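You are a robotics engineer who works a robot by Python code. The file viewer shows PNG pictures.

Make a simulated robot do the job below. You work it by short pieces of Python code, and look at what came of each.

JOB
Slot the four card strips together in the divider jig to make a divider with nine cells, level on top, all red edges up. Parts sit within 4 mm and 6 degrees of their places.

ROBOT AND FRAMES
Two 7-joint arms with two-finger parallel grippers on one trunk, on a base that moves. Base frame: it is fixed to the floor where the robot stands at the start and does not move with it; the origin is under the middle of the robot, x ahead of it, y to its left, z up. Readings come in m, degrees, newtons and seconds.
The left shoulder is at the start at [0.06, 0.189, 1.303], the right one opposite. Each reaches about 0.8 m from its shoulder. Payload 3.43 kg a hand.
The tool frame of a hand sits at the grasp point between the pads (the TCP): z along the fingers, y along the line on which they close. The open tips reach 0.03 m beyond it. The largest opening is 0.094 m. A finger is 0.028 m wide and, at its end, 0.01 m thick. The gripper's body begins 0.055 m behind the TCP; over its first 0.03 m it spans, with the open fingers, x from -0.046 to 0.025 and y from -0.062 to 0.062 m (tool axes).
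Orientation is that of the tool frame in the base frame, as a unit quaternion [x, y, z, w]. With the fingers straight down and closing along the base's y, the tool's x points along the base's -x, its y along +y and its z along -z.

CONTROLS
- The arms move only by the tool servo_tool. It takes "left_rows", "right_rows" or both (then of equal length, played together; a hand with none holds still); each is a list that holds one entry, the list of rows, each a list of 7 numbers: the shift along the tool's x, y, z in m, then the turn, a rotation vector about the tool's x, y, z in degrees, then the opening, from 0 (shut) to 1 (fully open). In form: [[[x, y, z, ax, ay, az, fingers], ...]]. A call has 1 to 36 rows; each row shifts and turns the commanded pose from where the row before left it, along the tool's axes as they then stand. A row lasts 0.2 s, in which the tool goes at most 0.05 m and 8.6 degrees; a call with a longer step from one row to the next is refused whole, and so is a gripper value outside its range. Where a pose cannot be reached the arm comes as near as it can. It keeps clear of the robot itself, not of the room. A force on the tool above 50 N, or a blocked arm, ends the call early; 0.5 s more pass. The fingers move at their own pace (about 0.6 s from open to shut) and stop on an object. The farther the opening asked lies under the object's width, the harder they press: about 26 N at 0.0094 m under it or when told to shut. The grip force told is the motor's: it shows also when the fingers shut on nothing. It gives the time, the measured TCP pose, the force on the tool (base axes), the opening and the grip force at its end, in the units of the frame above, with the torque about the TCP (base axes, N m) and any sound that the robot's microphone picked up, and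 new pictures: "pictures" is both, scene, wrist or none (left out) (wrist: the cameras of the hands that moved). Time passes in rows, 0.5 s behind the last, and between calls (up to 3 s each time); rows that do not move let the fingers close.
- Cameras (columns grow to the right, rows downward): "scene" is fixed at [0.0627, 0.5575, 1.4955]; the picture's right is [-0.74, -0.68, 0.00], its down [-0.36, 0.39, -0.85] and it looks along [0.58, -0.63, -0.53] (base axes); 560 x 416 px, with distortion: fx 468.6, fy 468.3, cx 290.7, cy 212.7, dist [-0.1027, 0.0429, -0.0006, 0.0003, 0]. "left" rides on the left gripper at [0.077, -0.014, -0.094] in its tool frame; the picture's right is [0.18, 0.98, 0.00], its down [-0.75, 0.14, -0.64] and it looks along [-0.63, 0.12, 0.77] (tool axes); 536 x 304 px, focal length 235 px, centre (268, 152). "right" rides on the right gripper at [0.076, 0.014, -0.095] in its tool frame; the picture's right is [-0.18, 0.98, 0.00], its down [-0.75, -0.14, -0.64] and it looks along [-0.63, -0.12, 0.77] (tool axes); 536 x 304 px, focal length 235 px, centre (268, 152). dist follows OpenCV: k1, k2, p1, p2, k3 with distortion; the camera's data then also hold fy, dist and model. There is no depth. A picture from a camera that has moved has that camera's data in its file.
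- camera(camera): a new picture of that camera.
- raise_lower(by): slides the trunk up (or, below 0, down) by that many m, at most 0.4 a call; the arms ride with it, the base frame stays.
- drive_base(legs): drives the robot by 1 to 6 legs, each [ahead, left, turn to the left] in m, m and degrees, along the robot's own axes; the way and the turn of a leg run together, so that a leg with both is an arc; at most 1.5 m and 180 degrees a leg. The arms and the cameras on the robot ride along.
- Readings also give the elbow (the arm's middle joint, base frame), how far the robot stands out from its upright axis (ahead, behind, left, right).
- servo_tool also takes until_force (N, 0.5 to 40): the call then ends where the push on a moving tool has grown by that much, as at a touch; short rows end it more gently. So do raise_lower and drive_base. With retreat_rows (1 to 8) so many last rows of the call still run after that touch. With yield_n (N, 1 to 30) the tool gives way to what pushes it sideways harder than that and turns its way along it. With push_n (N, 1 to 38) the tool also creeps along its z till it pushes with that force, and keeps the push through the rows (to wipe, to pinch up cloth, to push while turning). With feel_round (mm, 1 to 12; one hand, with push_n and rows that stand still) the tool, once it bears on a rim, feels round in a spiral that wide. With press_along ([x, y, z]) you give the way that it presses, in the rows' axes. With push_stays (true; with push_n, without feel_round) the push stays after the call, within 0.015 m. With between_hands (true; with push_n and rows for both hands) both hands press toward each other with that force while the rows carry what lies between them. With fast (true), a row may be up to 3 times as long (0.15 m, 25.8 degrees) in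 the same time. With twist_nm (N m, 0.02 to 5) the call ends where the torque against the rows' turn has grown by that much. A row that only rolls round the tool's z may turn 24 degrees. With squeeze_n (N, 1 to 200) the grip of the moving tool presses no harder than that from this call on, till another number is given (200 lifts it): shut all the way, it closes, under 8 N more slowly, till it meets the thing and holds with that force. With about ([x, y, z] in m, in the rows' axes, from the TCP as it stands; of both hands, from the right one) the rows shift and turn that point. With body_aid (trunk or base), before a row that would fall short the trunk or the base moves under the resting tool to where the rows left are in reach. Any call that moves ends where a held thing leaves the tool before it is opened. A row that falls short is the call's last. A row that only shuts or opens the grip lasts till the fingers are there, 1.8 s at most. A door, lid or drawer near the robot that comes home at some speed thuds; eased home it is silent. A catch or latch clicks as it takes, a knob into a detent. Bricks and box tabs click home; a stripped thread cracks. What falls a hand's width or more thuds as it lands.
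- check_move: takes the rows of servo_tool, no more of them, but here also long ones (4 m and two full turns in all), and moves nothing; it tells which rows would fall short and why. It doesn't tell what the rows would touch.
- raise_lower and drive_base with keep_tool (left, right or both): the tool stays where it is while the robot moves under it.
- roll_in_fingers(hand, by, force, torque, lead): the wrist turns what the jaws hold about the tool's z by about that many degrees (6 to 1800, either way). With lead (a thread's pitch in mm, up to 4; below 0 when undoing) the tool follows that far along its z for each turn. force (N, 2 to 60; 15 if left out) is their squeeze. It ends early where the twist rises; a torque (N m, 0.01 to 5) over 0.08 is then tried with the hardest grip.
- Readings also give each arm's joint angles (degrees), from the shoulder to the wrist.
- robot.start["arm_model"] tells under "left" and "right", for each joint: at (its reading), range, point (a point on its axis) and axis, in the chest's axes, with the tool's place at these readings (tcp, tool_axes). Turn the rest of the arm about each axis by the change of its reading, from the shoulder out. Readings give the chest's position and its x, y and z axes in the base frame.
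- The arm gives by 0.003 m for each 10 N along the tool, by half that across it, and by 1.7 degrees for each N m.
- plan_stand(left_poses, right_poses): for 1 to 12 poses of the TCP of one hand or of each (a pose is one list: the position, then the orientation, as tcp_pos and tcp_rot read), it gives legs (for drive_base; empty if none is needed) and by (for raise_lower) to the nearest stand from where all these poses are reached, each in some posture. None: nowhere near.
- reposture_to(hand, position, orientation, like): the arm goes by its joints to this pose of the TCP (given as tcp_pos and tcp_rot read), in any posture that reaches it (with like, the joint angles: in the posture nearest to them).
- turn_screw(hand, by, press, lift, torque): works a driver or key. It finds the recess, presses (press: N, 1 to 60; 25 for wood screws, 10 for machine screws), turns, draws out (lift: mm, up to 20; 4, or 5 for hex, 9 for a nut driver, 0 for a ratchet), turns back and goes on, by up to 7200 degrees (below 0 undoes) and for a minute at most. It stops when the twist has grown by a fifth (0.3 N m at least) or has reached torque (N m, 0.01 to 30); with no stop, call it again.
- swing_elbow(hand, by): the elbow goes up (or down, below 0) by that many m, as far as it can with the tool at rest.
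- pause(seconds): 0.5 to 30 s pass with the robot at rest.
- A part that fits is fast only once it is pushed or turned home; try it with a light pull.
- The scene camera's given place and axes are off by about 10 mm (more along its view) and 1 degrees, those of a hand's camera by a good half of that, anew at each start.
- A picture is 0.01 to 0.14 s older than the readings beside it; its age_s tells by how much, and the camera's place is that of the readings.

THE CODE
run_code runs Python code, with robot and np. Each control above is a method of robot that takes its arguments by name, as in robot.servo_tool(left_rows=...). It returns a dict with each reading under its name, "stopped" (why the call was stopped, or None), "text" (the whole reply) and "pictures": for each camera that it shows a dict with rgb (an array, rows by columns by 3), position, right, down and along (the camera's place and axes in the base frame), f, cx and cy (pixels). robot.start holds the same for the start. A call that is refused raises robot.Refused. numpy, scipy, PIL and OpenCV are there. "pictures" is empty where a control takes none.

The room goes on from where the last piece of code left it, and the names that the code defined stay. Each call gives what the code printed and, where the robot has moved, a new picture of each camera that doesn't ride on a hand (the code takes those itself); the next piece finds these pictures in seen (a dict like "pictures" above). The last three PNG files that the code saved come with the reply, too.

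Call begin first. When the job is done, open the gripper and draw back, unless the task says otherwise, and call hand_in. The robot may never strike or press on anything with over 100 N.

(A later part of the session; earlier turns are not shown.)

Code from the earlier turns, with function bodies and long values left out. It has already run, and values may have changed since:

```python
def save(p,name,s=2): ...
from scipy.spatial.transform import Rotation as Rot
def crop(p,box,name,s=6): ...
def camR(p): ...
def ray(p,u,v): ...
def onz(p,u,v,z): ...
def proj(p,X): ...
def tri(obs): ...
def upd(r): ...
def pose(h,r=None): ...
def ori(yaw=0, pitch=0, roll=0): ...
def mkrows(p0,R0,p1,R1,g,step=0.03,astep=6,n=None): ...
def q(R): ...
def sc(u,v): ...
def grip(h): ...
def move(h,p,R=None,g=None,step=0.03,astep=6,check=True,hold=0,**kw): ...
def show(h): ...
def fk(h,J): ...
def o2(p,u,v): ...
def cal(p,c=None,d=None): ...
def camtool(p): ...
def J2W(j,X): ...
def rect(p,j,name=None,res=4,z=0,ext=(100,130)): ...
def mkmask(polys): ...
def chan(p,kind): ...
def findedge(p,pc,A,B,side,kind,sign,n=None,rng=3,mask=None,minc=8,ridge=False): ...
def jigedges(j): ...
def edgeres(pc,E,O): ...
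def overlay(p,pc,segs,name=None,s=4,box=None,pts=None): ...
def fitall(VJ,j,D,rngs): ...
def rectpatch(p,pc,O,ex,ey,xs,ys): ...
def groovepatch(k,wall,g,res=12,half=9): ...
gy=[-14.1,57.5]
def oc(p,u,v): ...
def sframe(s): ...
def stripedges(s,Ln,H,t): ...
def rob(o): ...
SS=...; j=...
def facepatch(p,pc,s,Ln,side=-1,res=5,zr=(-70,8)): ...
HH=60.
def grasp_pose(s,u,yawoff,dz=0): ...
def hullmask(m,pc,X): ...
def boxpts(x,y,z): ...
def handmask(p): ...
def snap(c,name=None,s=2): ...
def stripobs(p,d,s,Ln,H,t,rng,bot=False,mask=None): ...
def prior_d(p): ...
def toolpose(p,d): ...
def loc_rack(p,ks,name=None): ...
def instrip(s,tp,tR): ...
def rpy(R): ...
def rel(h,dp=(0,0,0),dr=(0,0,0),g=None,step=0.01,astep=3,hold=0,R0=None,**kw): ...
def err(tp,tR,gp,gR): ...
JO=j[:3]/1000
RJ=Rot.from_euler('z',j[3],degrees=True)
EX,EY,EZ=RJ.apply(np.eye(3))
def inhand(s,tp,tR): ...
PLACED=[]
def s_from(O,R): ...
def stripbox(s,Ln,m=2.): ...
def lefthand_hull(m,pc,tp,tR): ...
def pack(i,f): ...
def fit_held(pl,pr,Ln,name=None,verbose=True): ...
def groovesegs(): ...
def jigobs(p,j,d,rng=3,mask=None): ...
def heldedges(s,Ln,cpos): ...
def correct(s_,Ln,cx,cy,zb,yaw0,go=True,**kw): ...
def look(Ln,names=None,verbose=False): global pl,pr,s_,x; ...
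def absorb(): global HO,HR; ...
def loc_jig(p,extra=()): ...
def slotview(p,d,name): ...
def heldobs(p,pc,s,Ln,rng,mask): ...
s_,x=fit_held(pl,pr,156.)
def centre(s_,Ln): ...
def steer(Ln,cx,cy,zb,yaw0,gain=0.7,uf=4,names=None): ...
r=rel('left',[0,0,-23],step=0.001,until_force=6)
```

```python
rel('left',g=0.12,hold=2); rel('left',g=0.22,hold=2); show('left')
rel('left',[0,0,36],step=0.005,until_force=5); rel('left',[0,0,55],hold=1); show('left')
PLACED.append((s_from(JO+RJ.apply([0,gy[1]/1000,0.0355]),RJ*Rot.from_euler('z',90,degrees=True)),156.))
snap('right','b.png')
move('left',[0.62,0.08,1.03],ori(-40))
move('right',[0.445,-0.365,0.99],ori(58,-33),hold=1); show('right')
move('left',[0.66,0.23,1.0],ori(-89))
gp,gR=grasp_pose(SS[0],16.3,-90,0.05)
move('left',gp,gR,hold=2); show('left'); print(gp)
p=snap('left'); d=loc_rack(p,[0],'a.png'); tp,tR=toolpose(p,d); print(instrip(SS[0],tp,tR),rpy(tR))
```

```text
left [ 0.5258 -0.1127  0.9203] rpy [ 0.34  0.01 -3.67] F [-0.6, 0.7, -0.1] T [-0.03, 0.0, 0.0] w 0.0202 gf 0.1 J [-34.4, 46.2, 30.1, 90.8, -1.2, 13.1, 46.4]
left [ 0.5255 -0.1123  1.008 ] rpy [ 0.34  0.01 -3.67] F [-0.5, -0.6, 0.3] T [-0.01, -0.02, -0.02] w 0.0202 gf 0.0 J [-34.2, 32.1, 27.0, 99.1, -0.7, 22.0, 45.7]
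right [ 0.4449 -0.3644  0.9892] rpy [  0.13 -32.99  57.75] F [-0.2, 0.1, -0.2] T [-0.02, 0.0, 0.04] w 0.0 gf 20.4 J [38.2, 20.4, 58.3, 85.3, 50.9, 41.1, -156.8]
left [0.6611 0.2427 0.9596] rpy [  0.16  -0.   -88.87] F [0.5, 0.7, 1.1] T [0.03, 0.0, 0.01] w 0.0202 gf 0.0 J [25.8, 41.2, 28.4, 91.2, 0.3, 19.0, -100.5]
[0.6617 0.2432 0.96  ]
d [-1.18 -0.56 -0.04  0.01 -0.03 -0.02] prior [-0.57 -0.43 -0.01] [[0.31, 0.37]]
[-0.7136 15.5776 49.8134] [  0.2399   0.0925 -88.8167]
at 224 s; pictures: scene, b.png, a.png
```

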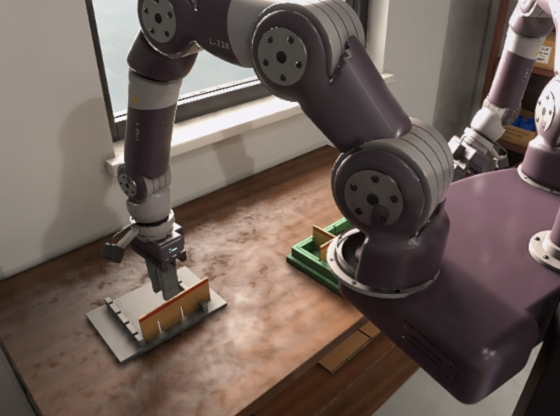

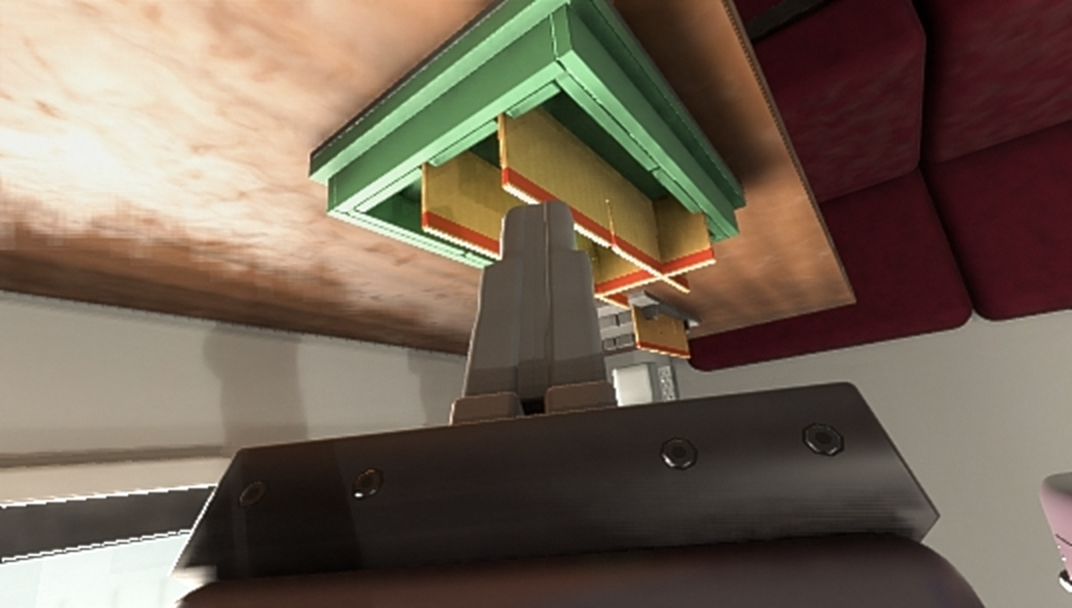

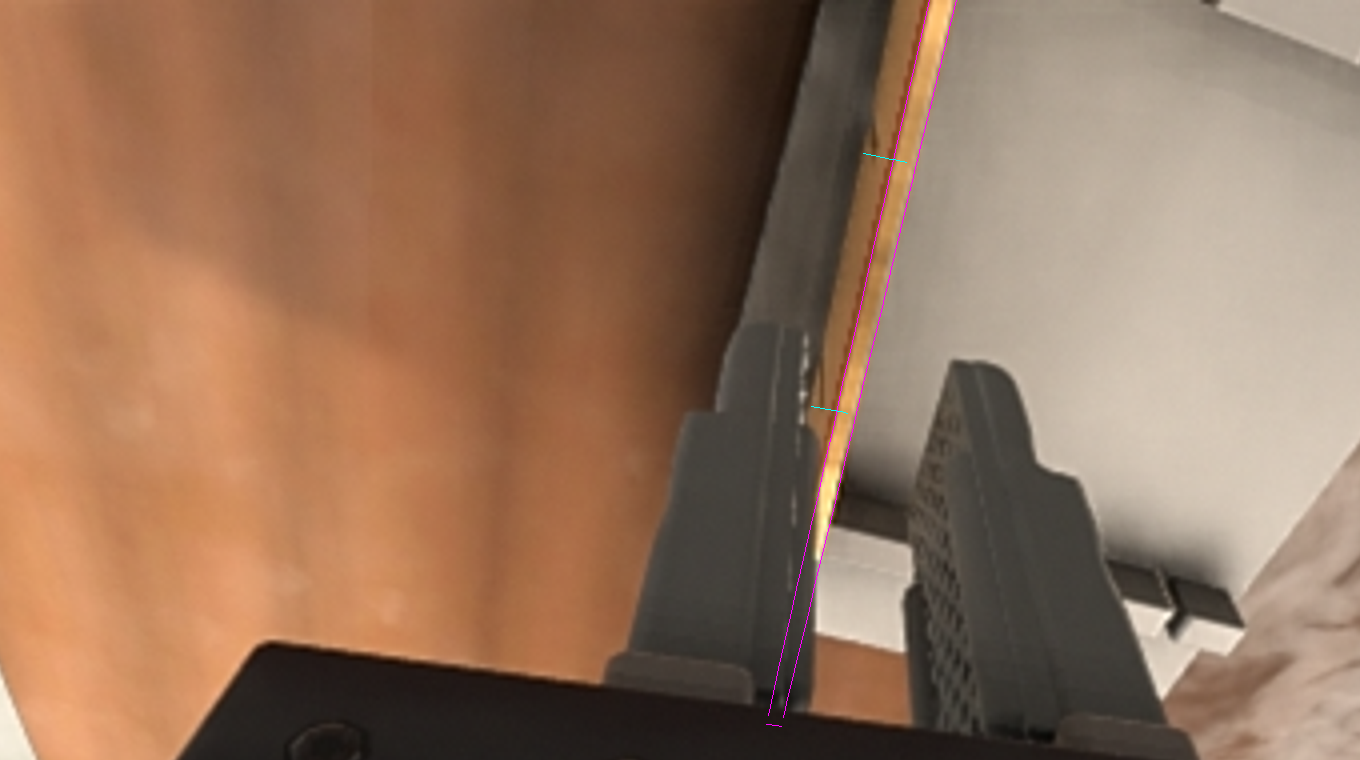

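```python
rel('left',[0.4,1.5,-10],[0,0,-0.25]); rel('left',[0,0,-41.5],until_force=5,hold=2); show('left')
p=snap('left'); d=loc_rack(p,[0]); tp,tR=toolpose(p,d); a=instrip(SS[0],tp,tR); print(a,rpy(tR))
if abs(a[0])<2.2:
    rel('left',[-a[0]*0.7,0,0],g=0.10,hold=1); rel('left',g=0.0,hold=4); show('left')
    p=snap('left'); d=loc_rack(p,[0]); tp,tR=toolpose(p,d); print(instrip(SS[0],tp,tR),rpy(tR)); GR1=(p,d,tp,tR)
    r=rel('left',[0,0,25],step=0.004,until_force=6); show('left')
    if not r['stopped']:
        rel('left',[0,0,85],step=0.015,hold=2); show('left')
    p=snap('left','a.png')
    HO,HR=inhand(SS[0],GR1[2],GR1[3]); print(HO*1000,HR.as_euler('xyz',degrees=True))
```

```text
left [0.6616 0.2445 0.9093] rpy [  0.16  -0.   -89.35] F [-0.5, 0.3, 0.0] T [0.02, 0.01, -0.01] w 0.0202 gf 0.1 J [26.1, 49.4, 29.6, 85.6, 0.2, 15.2, -101.2]
d [ 0.55 -0.06  0.3  -0.01  0.02 -0.01] prior [ 0.24 -0.15  0.32] [[0.51, 0.15]]
[ 0.0086 17.6377 -0.2679] [  0.0342   0.0086 -89.3368]
left [0.6611 0.2455 0.9083] rpy [  0.     0.16 -89.35] F [-0.2, 0.4, 0.6] T [-0.02, -0.02, 0.03] w 0.0067 gf 25.7 J [26.1, 49.5, 29.6, 85.5, 0.0, 15.3, -101.1]
d [-0.6   0.1  -0.08 -0.01 -0.02 -0.01] prior [-0.2  -0.05 -0.24] [[0.19, -0.19]]
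[-0.757  18.1488 -1.8559] [  0.0615   0.076  -89.3801]
left [0.6619 0.2441 0.9326] rpy [  0.     0.16 -89.35] F [0.0, -0.3, 0.9] T [-0.04, -0.05, -0.01] w 0.0067 gf 26.0 J [26.0, 45.5, 29.1, 88.1, 0.0, 17.1, -100.9]
left [0.6615 0.2448 1.0171] rpy [  0.     0.   -89.35] F [-0.2, -0.3, 0.0] T [0.01, -0.01, -0.03] w 0.0067 gf 26.1 J [26.1, 32.9, 26.1, 95.1, 0.0, 25.8, -101.0]
[-18.1438   0.818   -1.8791] [179.9242  -0.0617  89.8138]
at 233 s; pictures: scene, a.png
```

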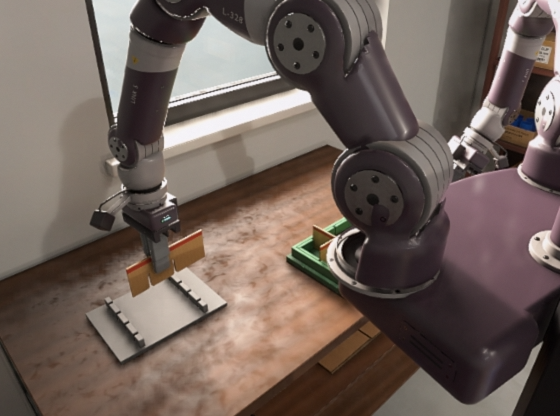

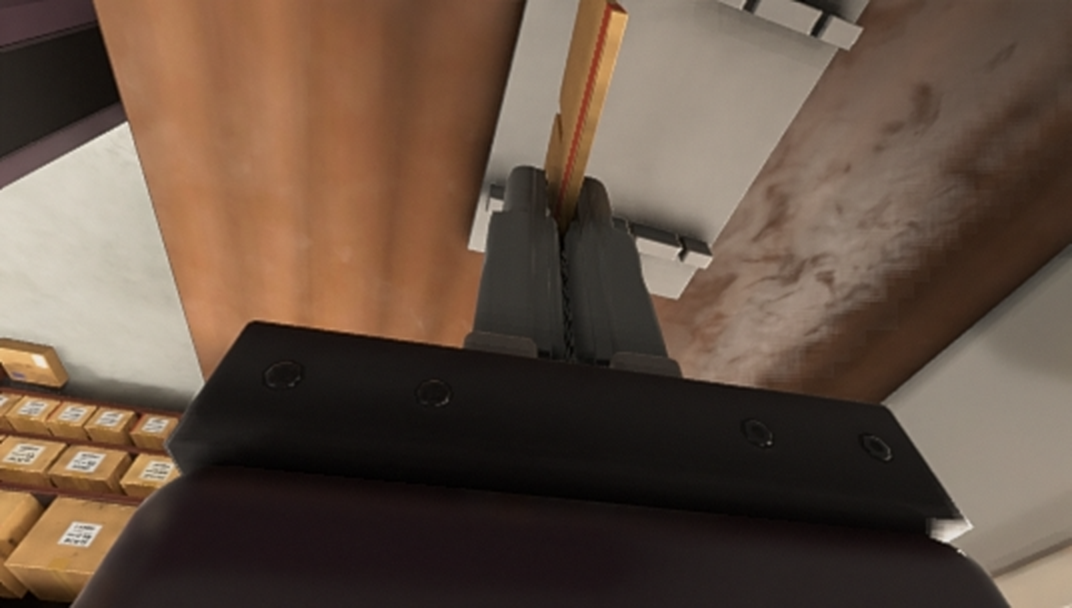

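```python
HO[1]=0.0004
move('left',[0.60,0.06,1.03],ori(-20))
tgt=JO+EX*HO[0]+EY*(gy[0]+0.5)/1000+[0,0,0.0475+0.060-0.0019]
move('left',[tgt[0],tgt[1],1.02],ori(-3.5))
move('left',tgt,ori(-3.5),step=0.015,hold=2); show('left')
look(156.,('a.png','b.png'),True)
```

```text
left [ 0.5201 -0.1832  0.9916] rpy [ 0.23 -0.11 -3.44] F [0.3, 0.5, 0.5] T [-0.01, 0.0, 0.0] w 0.0067 gf 25.4 J [-41.2, 40.8, 25.1, 85.5, -0.7, 28.6, 52.8]
x [[-0.51 -0.76 -0.22  0.   -0.03  0.06]
 [ 0.26  0.8   0.41 -0.06  0.09  0.02]
 [ 0.22 -0.04 -0.46  0.3  -0.01  0.07]]
[(0, 12, -0.28), (1, 16, -0.14), (2, 13, 0.13), (4, 10, -0.1), (6, 32, 0.04), (7, 24, 0.27), (8, 19, -0.29), (10, 20, 0.09), (11, 15, 0.14)] | [(0, 9, -0.41), (1, 10, -0.22), (2, 14, -0.33)]
[(0, 5, 0.07), (1, 4, -0.21), (3, 17, 0.11), (4, 13, -0.11), (9, 21, -0.1), (10, 16, -0.05)] | [(1, 5, -0.56), (2, 6, 0.77), (3, 11, -0.04)]
bottom ends in jig [[76.96, -13.11, 49.8], [-79.03, -13.13, 49.18]] yaw,lean,pitch [90.01  0.08 -0.23]
at 239 s; pictures: scene, a.png, b.png
```

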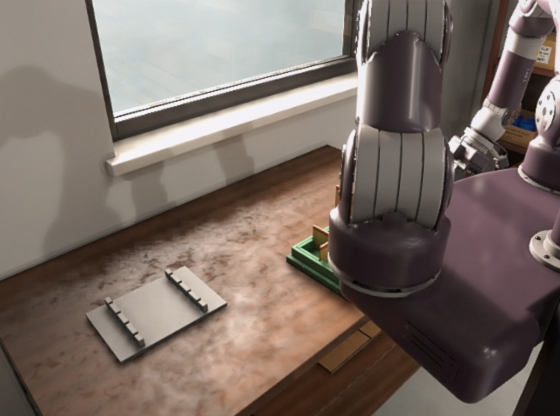

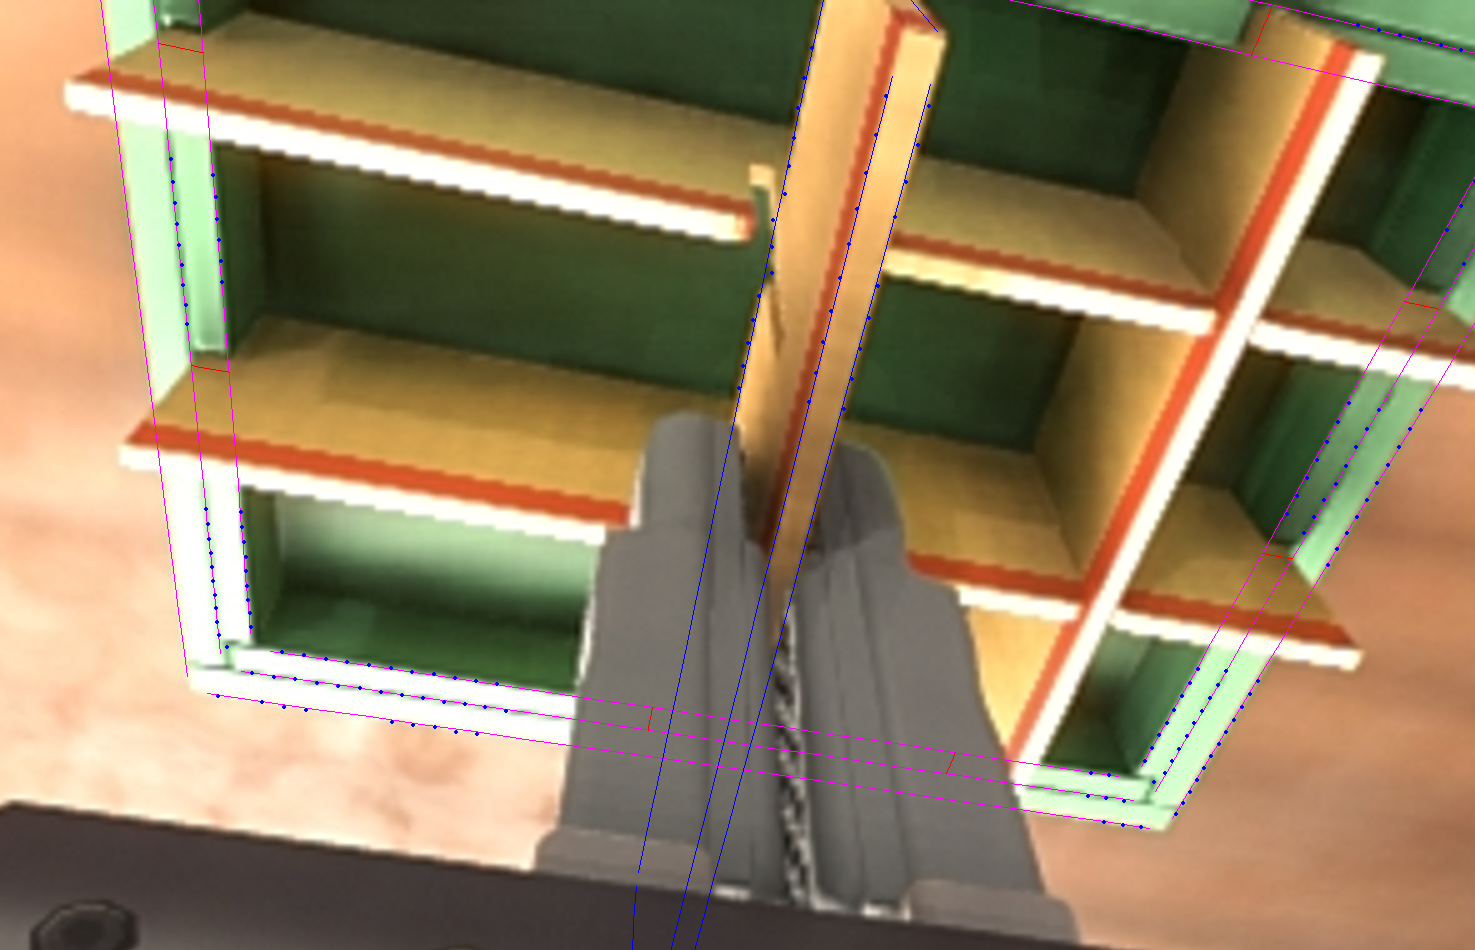

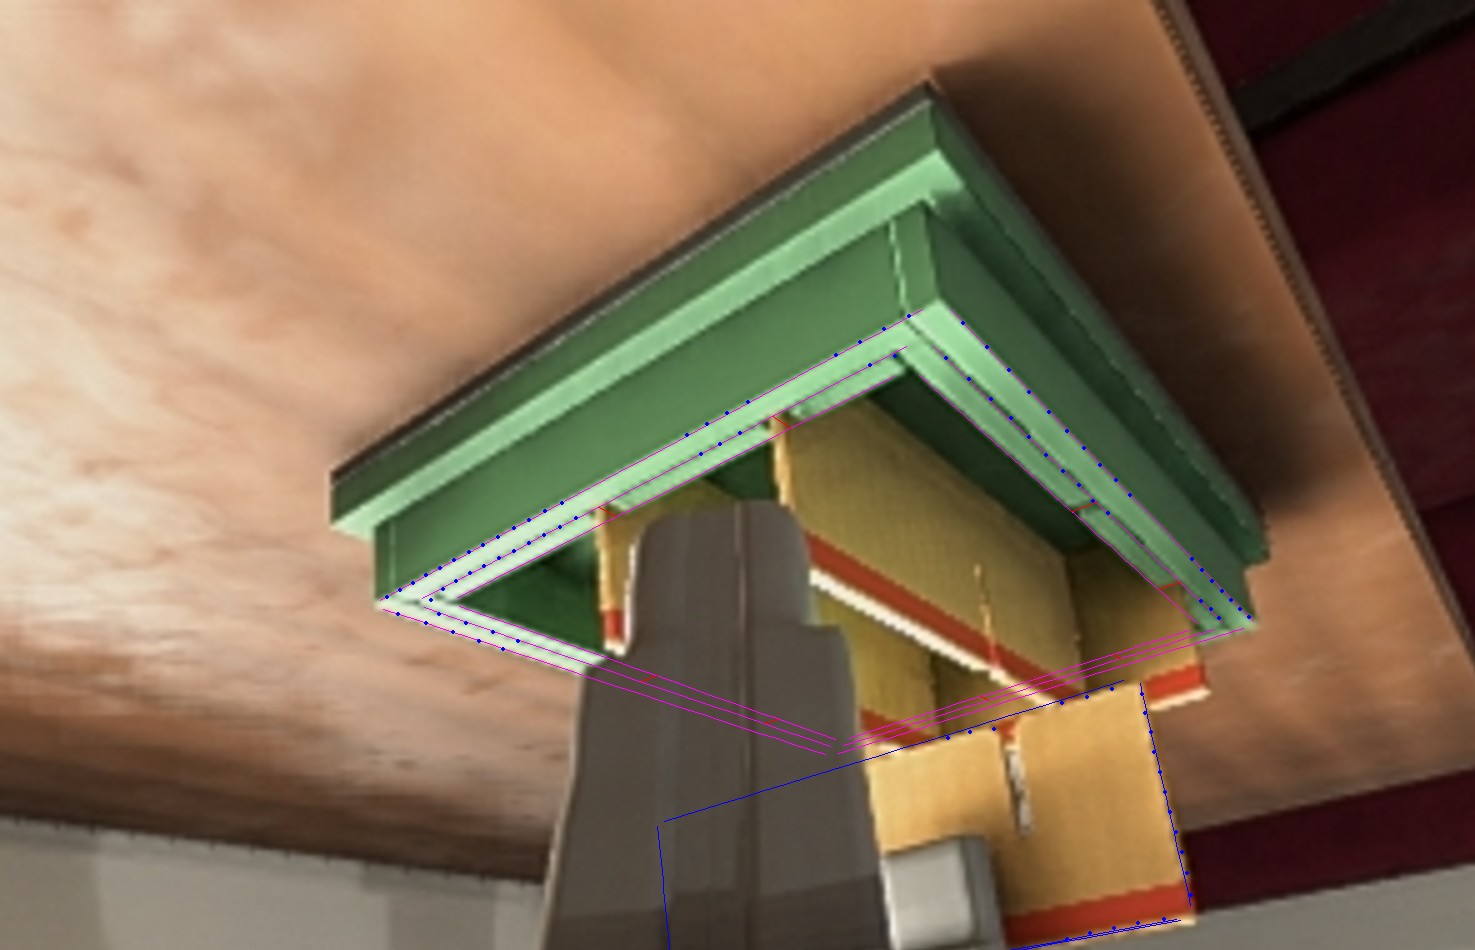

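```python
absorb()
steer(156.,0,-13.7,40,90)
for i in range(3):
    c=centre(s_,156.)
    if abs(c[0])<0.5 and abs(c[1]+13.7)<0.6: break
    steer(156.,0,-13.7,max(c[2]-0.5,38.5),90,gain=0.7)
r=rel('left',[0,0,-12],step=0.001,until_force=3); show('left'); look(156.,('a.png','b.png'))
```

```text
left [ 0.5222 -0.1836  0.9839] rpy [ 0.35 -0.1  -3.44] F [0.3, -0.4, 0.1] T [-0.01, 0.01, -0.03] w 0.0067 gf 26.1 J [-41.1, 42.2, 25.2, 84.5, -0.7, 28.2, 52.7]
bottom ends in jig [[78.56, -14.13, 42.56], [-77.43, -13.95, 41.7]] yaw,lean,pitch [89.93  0.   -0.32]
left [ 0.5215 -0.183   0.9836] rpy [ 0.35 -0.1  -3.32] F [0.4, 0.8, 0.4] T [0.03, 0.01, 0.04] w 0.0067 gf 25.5 J [-41.0, 42.2, 25.3, 84.6, -0.7, 27.9, 52.6]
bottom ends in jig [[78.68, -13.15, 41.66], [-77.32, -13.09, 40.82]] yaw,lean,pitch [89.98  0.   -0.31]
left [ 0.5206 -0.1843  0.9848] rpy [ 0.35 -0.1  -3.32] F [0.2, -0.5, -0.8] T [-0.01, 0.02, 0.04] w 0.0067 gf 25.9 J [-41.2, 42.1, 25.3, 84.7, -0.7, 27.9, 52.8]
bottom ends in jig [[77.16, -13.88, 41.65], [-78.84, -13.85, 41.03]] yaw,lean,pitch [89.99 -0.11 -0.23]
left [ 0.5221 -0.1843  0.9835] rpy [ 0.35 -0.1  -3.32] F [-0.4, 0.1, 0.5] T [0.0, 0.02, -0.03] w 0.0067 gf 26.0 J [-41.0, 42.2, 25.3, 84.6, -0.7, 27.9, 52.6]
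bottom ends in jig [[78.47, -13.18, 40.93], [-77.53, -13.28, 40.46]] yaw,lean,pitch [90.04  0.02 -0.17]
left [ 0.5217 -0.1856  0.9731] rpy [ 0.35 -0.1  -3.32] F [0.0, -0.4, 0.4] T [-0.01, -0.01, 0.01] w 0.0067 gf 26.3 J [-41.1, 43.9, 25.6, 83.5, -0.7, 26.9, 52.7]
bottom ends in jig [[78.62, -14.17, 29.75], [-77.37, -14.13, 29.04]] yaw,lean,pitch [89.99 -0.08 -0.26]
at 246 s; pictures: scene, a.png, b.png
```

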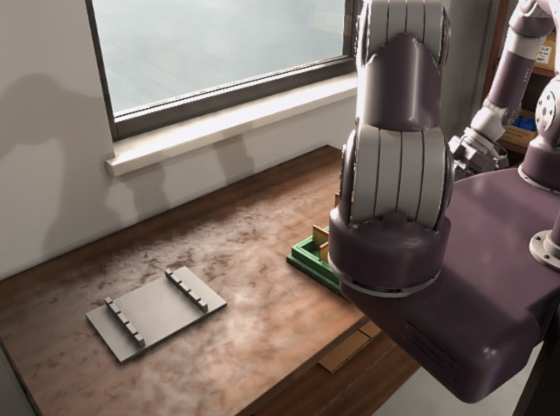

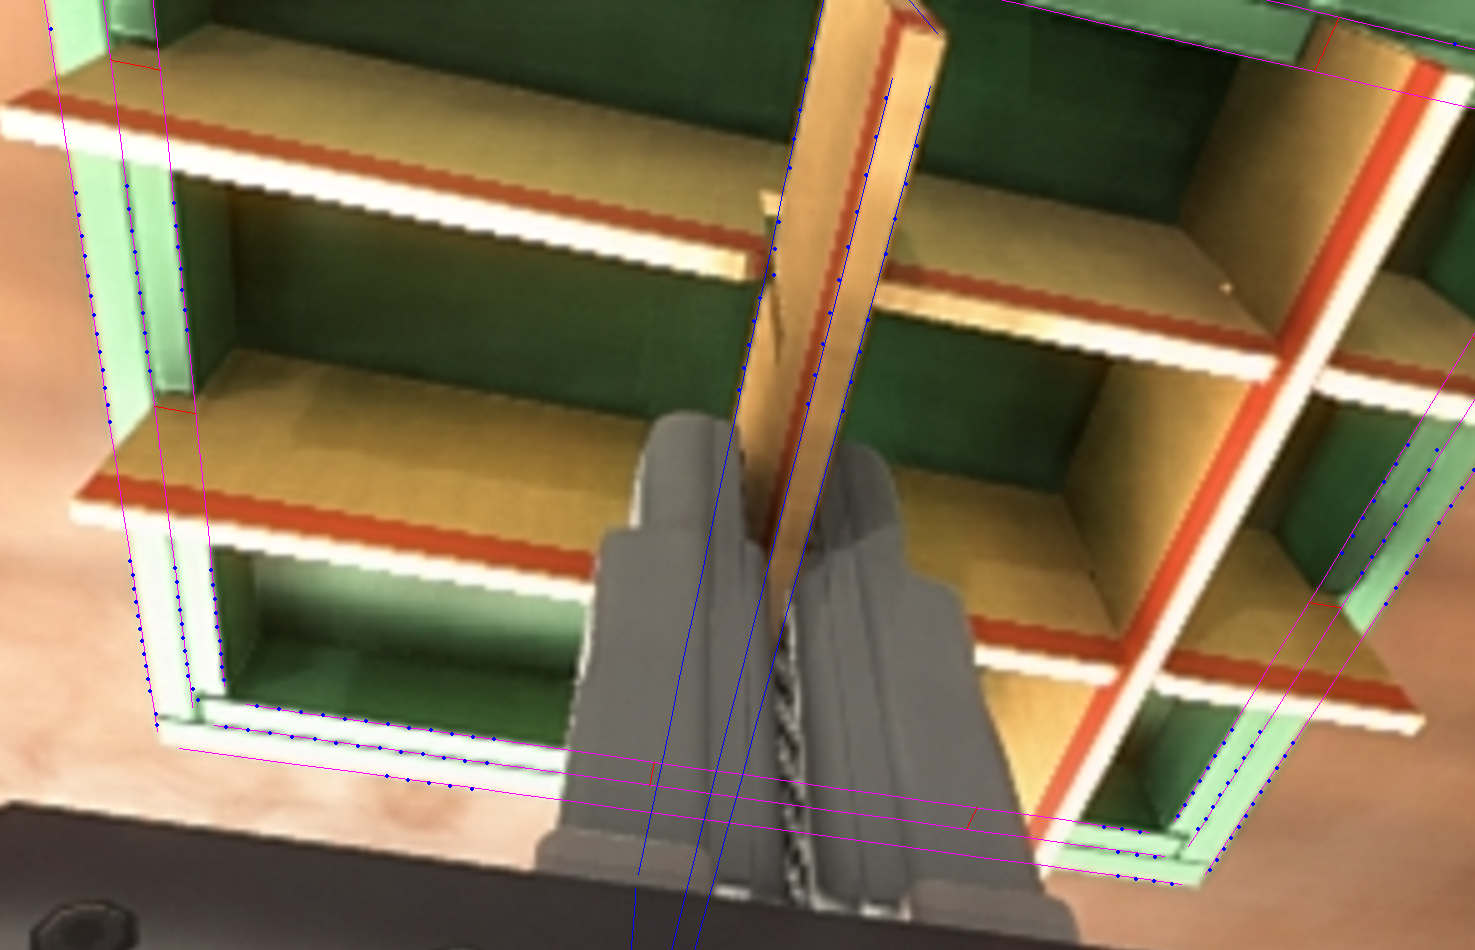

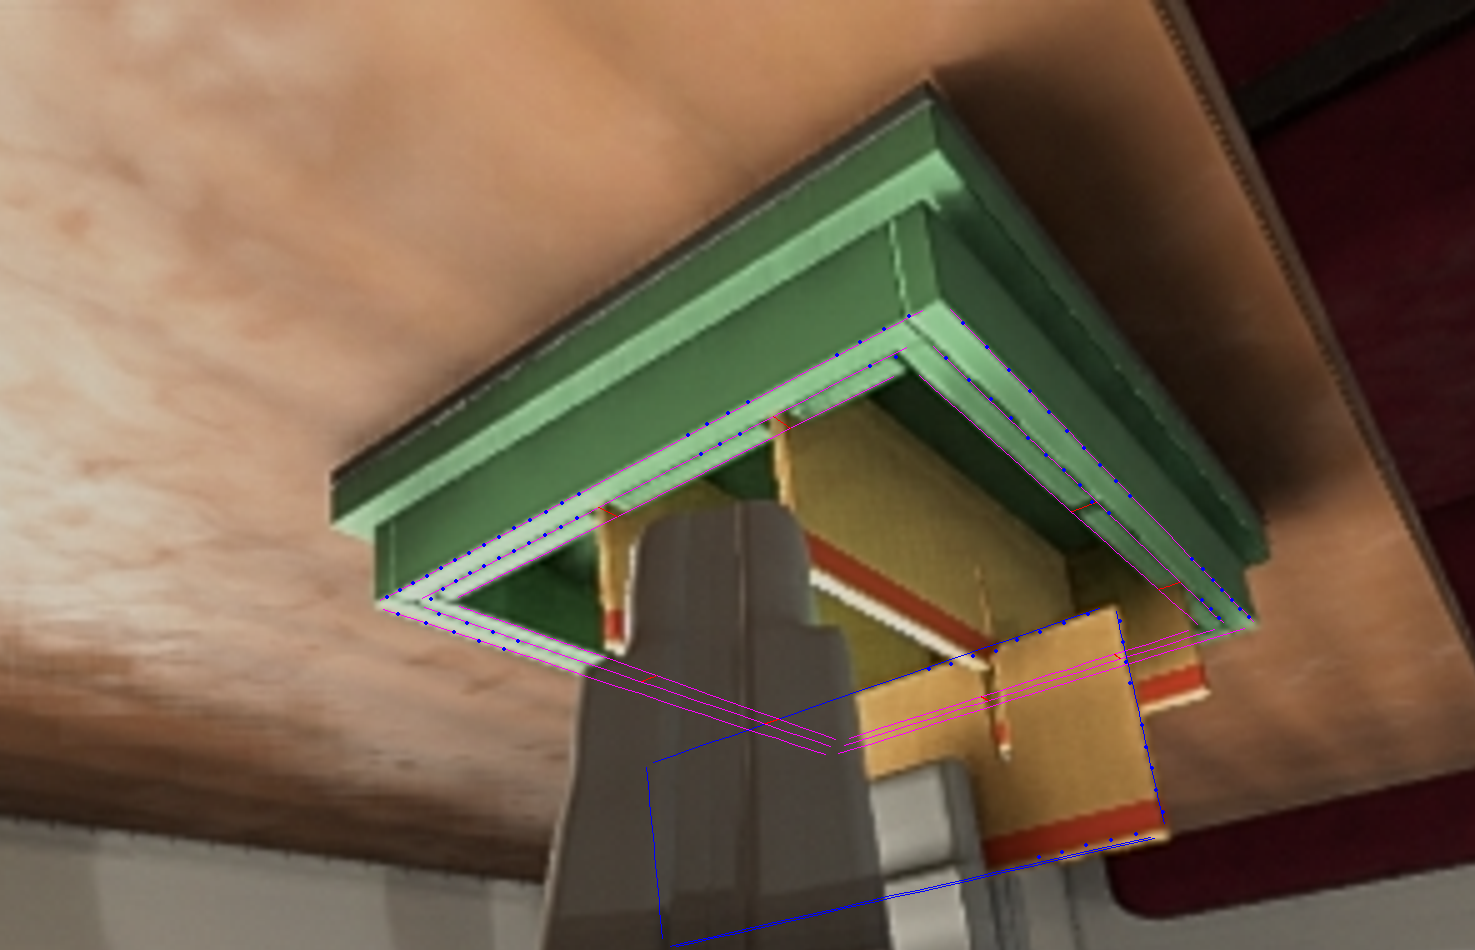

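```python
r=steer(156.,0,-13.8,16,90,gain=0.6)
if not r['stopped']: r=steer(156.,0,-13.8,4,90,gain=0.6)
if not r['stopped']:
    for i in range(4):
        c=centre(s_,156.)
        if abs(c[0])<0.45 and abs(c[1]+13.8)<0.8: break
        steer(156.,0,-13.8,max(c[2]-0.5,2.5),90,gain=0.5)
    r=rel('left',[0,0,-9],step=0.001,until_force=3); show('left')
look(156.,('a.png','b.png'))
```

```text
left [ 0.5208 -0.1838  0.9589] rpy [ 0.35 -0.1  -3.32] F [-0.8, -0.2, -0.3] T [0.0, -0.01, 0.03] w 0.0067 gf 25.7 J [-41.1, 45.9, 26.1, 82.4, -0.8, 25.6, 52.7]
bottom ends in jig [[78.08, -13.49, 15.34], [-77.92, -13.39, 14.67]] yaw,lean,pitch [89.97 -0.1  -0.24]
left [ 0.5214 -0.1833  0.9468] rpy [ 0.35 -0.1  -3.32] F [-0.7, -0.2, -0.3] T [-0.06, 0.01, 0.04] w 0.0067 gf 25.7 J [-41.0, 47.6, 26.4, 81.4, -0.8, 24.6, 52.7]
bottom ends in jig [[78.11, -12.71, 3.04], [-77.89, -12.77, 2.74]] yaw,lean,pitch [90.02 -0.06 -0.11]
left [ 0.5211 -0.184   0.9472] rpy [ 0.35 -0.1  -3.32] F [0.7, 0.1, -0.3] T [0.01, -0.01, -0.02] w 0.0067 gf 26.0 J [-41.1, 47.7, 26.4, 81.2, -0.8, 24.7, 52.8]
bottom ends in jig [[78.15, -13.44, 2.69], [-77.85, -13.36, 2.17]] yaw,lean,pitch [89.97 -0.17 -0.19]
left [ 0.5223 -0.1842  0.9371] rpy [ 0.35 -0.1  -3.32] F [0.2, -0.4, 1.5] T [-0.03, 0.04, -0.03] w 0.0067 gf 25.8 J [-41.1, 49.2, 26.5, 80.2, -0.8, 24.2, 52.9]
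bottom ends in jig [[78.28, -14.17, -6.21], [-77.72, -14.45, -6.41]] yaw,lean,pitch [90.1  -0.31 -0.07]
at 255 s; pictures: scene, a.png, b.png
```

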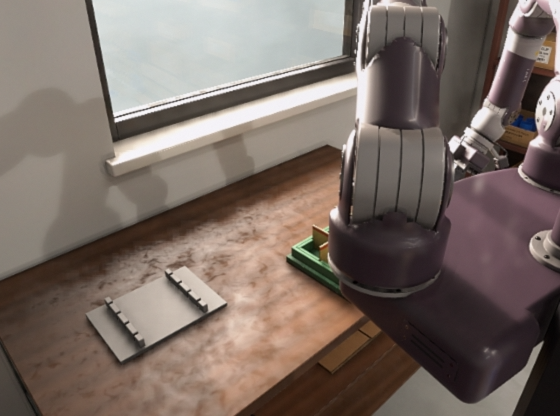

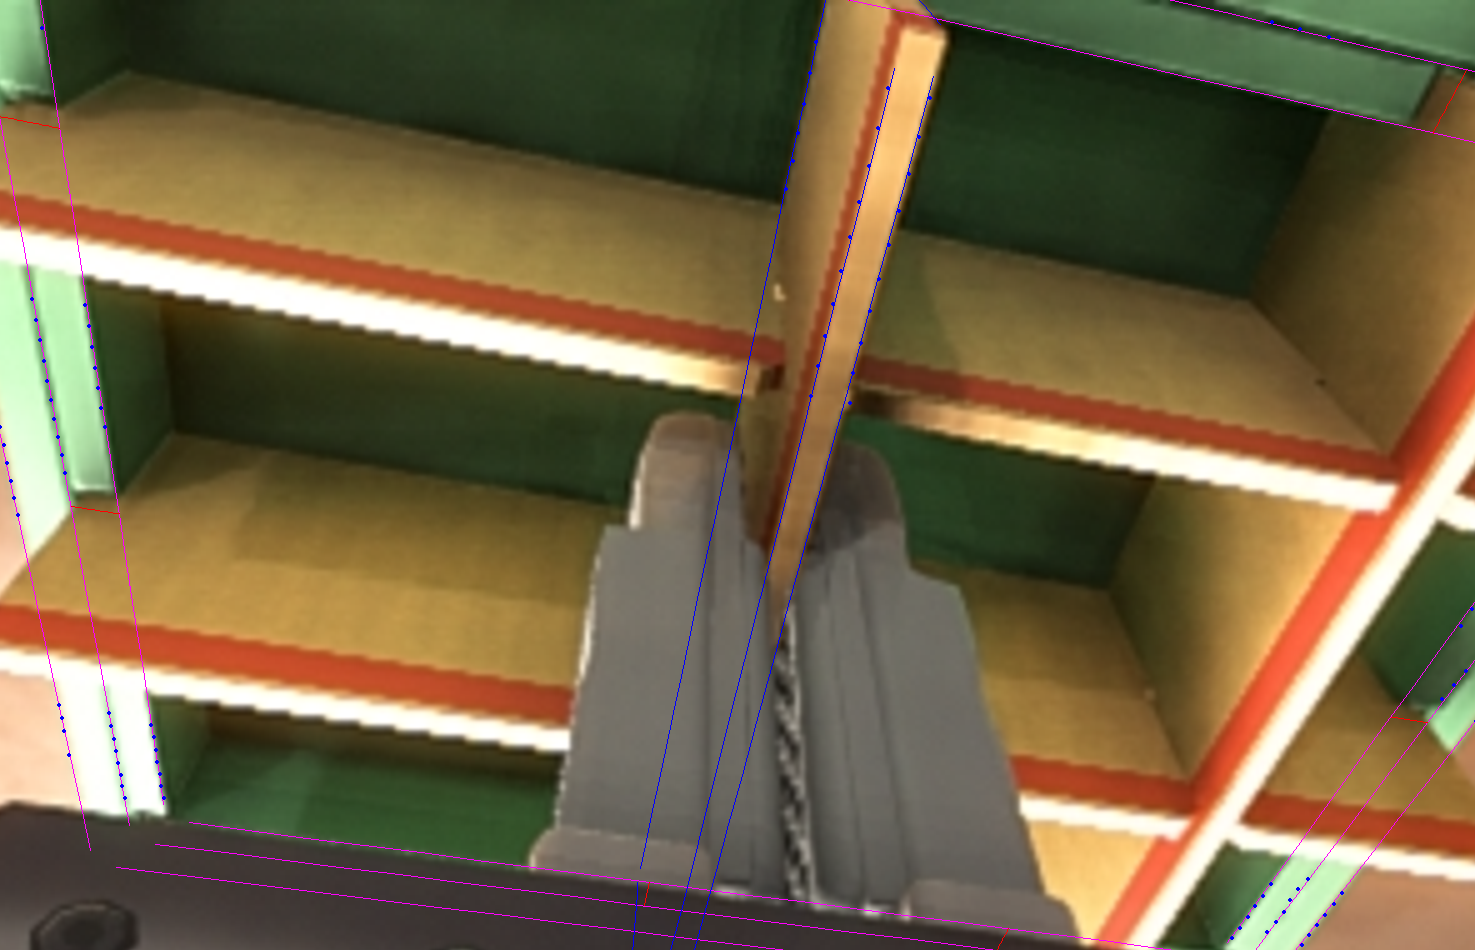

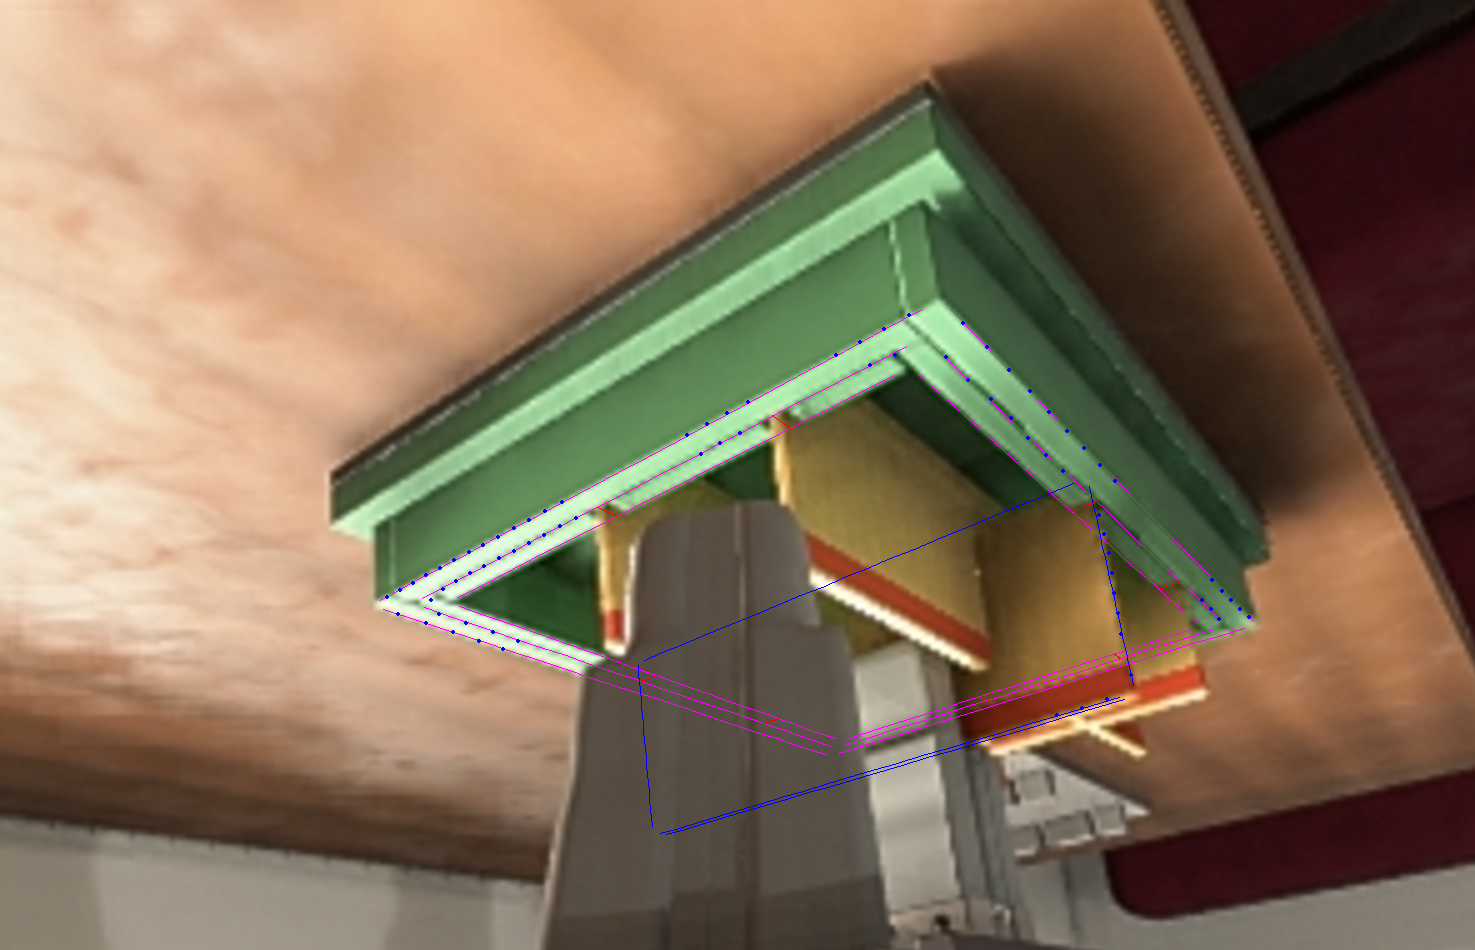

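```python
r=rel('left',[0,0.2,-22],step=0.001,until_force=6); show('left'); look(156.,('a.png','b.png'))
```

```text
STOPPED stopped in row 23 (left hand): the force on the tool changed by as much as was asked; the commanded pose now lies on the row's line, as far along as the tool got
left [ 0.5223 -0.1854  0.9192] rpy [ 0.46  0.01 -3.32] F [-0.3, 0.4, 1.0] T [-0.02, 0.02, 0.0] w 0.0067 gf 25.9 J [-41.1, 52.2, 26.7, 78.1, -0.8, 23.1, 52.9]
bottom ends in jig [[78.49, -13.86, -24.34], [-77.51, -14.13, -24.75]] yaw,lean,pitch [90.1  -0.43 -0.15]
at 260 s; pictures: scene, a.png, b.png
```

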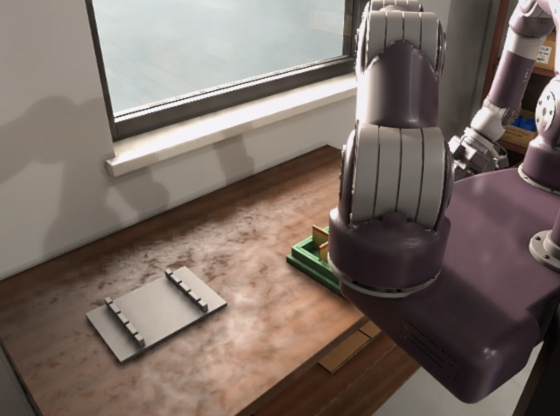

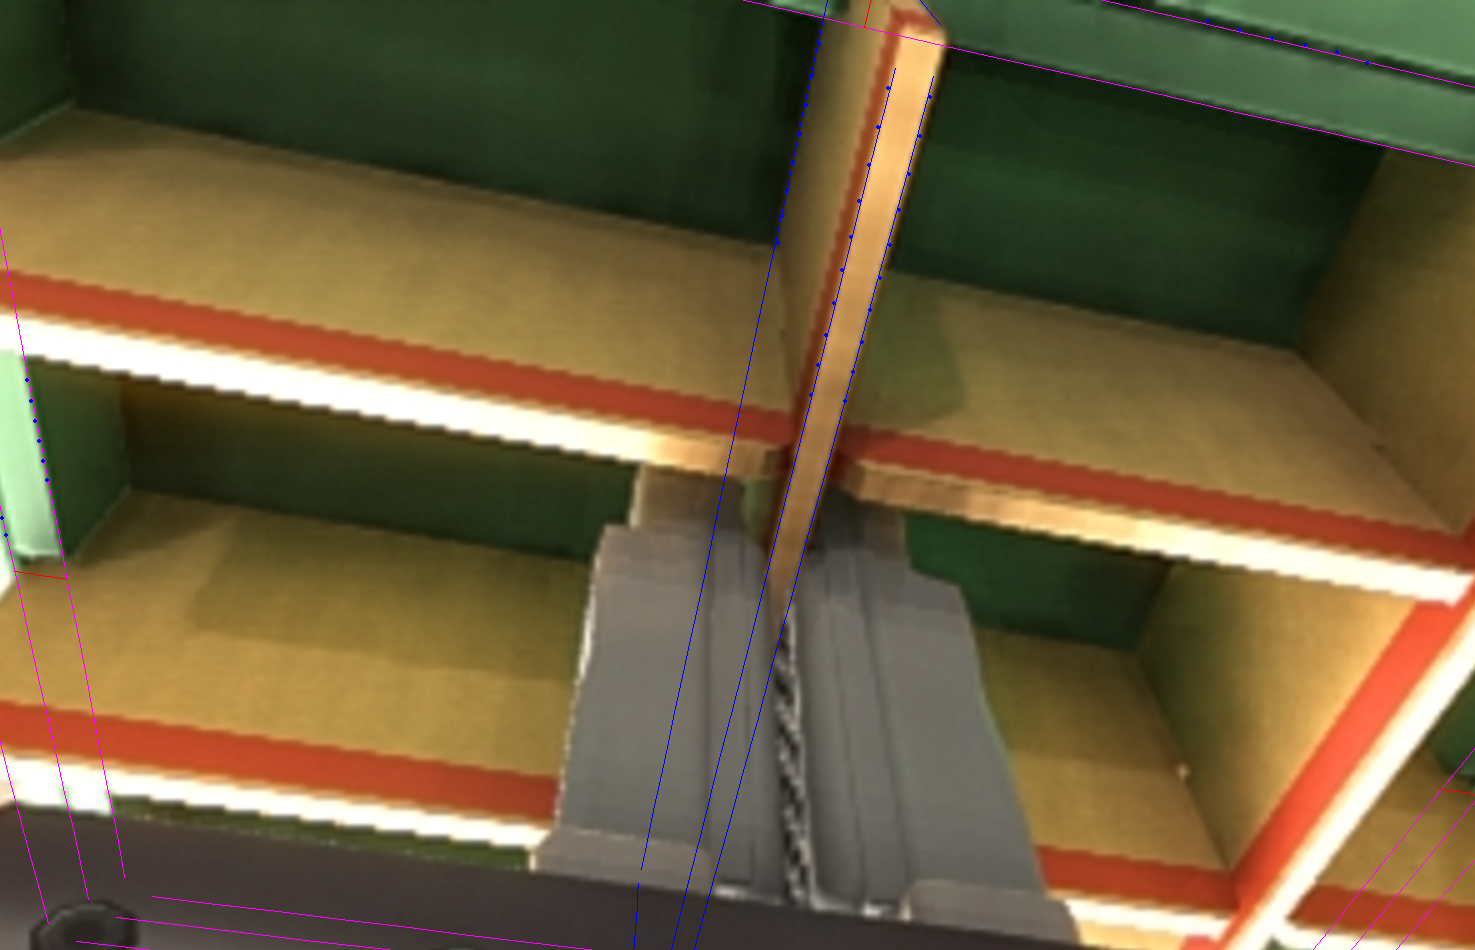

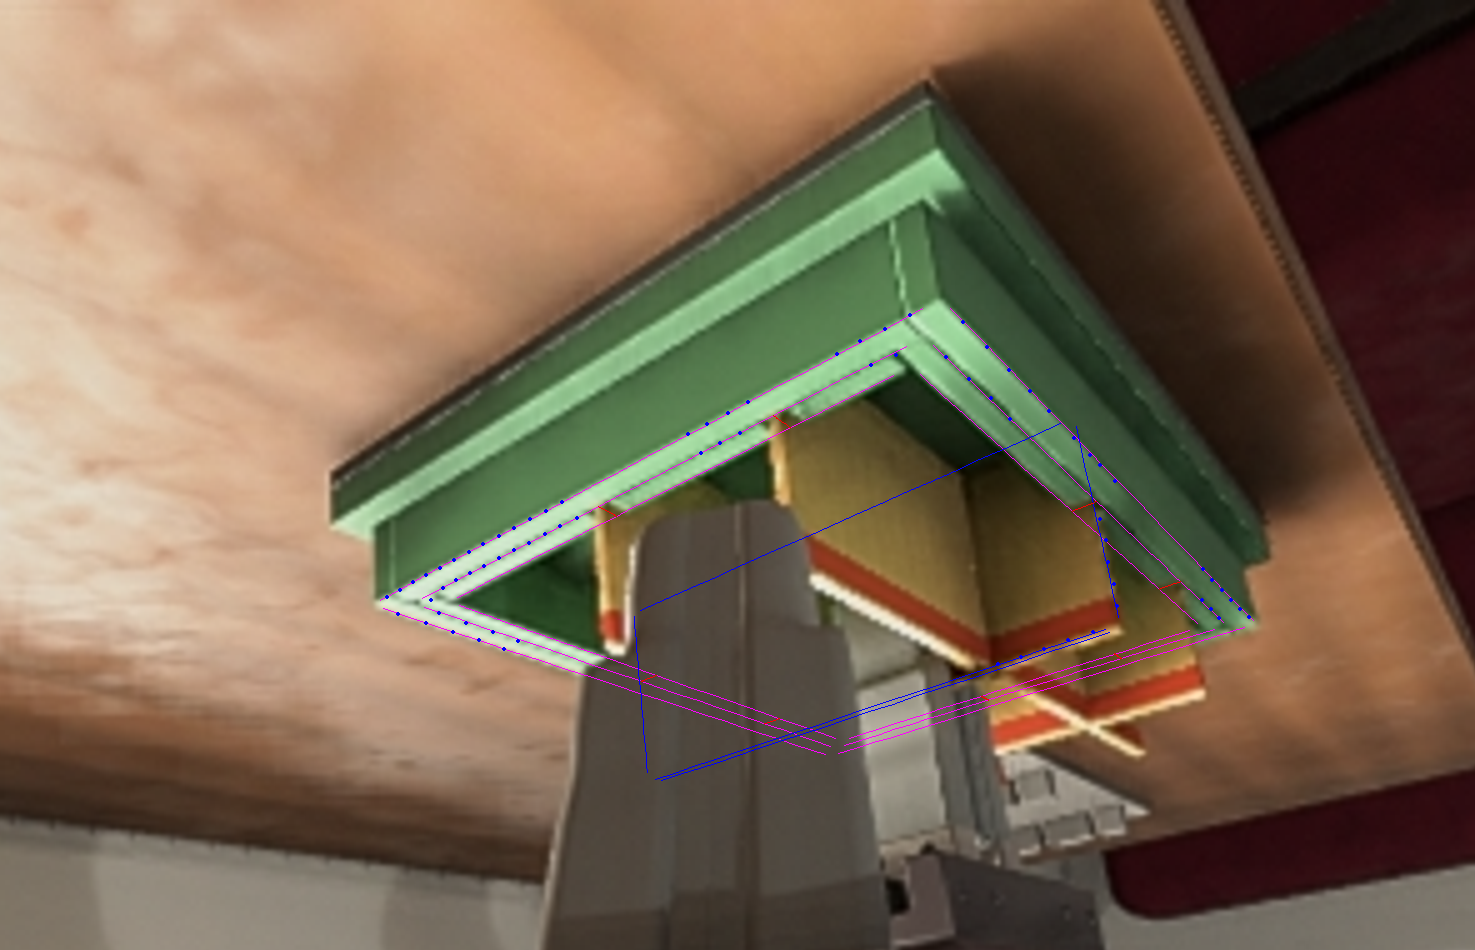

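```python
rel('left',g=0.12,hold=2); rel('left',g=0.22,hold=2); show('left')
rel('left',[0,0,36],step=0.005,until_force=5); rel('left',[0,0,70],hold=1); show('left')
PLACED.append((s_from(JO+RJ.apply([0,gy[0]/1000,0.0355]),RJ*Rot.from_euler('z',90,degrees=True)),156.))
move('left',[0.49,-0.165,1.11],ori(-14),g=1.0,hold=2)
move('right',[0.43,-0.385,0.99],ori(66,-33),g=1.0,hold=3); show('right')
pl=snap('left'); pr=snap('right')
for p,nm in ((pl,'a.png'),(pr,'b.png')):
    d=loc_jig(p); segs=[]
    for s0,Ln in PLACED:
        O,R=sframe(s0); segs.append((O+R.apply([0,-Ln/2000,0]),O+R.apply([0,Ln/2000,0]),(0,0,255)))
    overlay(p,cal(p,None,d),segs,nm,5,(130,0,410,185))
```

```text
left [ 0.522  -0.1837  0.9193] rpy [ 0.46  0.01 -3.32] F [-0.4, -0.7, 1.1] T [-0.01, -0.02, -0.02] w 0.0207 gf 0.1 J [-41.0, 52.1, 26.8, 78.3, -0.8, 23.0, 52.8]
left [ 0.523  -0.1855  1.0254] rpy [ 0.46  0.01 -3.32] F [0.1, 0.2, -0.4] T [-0.03, 0.0, 0.01] w 0.0207 gf 0.0 J [-41.1, 36.8, 24.0, 86.7, -0.6, 32.5, 52.6]
right [ 0.4275 -0.3851  0.9895] rpy [ -0.02 -33.1   65.99] F [-1.3, -0.4, -0.2] T [0.02, -0.03, 0.02] w 0.0942 gf 0.0 J [41.2, 24.1, 54.9, 82.3, 40.9, 45.3, -157.5]
d [ 0.23 -0.65 -0.33  0.07  0.05  0.03] [(0, 31, -0.04), (1, 27, -0.18), (2, 25, 0.15), (7, 18, 0.09), (8, 13, -0.25), (10, 8, -0.19), (11, 9, -0.06)]
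d [-0.25  1.99 -0.13 -0.15  0.04 -0.  ] [(0, 6, -0.12), (1, 3, -0.24), (2, 5, 0.16), (3, 12, -0.01), (4, 4, -0.23), (9, 15, -0.14), (10, 12, -0.1)]
at 269 s; pictures: scene, a.png, b.png
```

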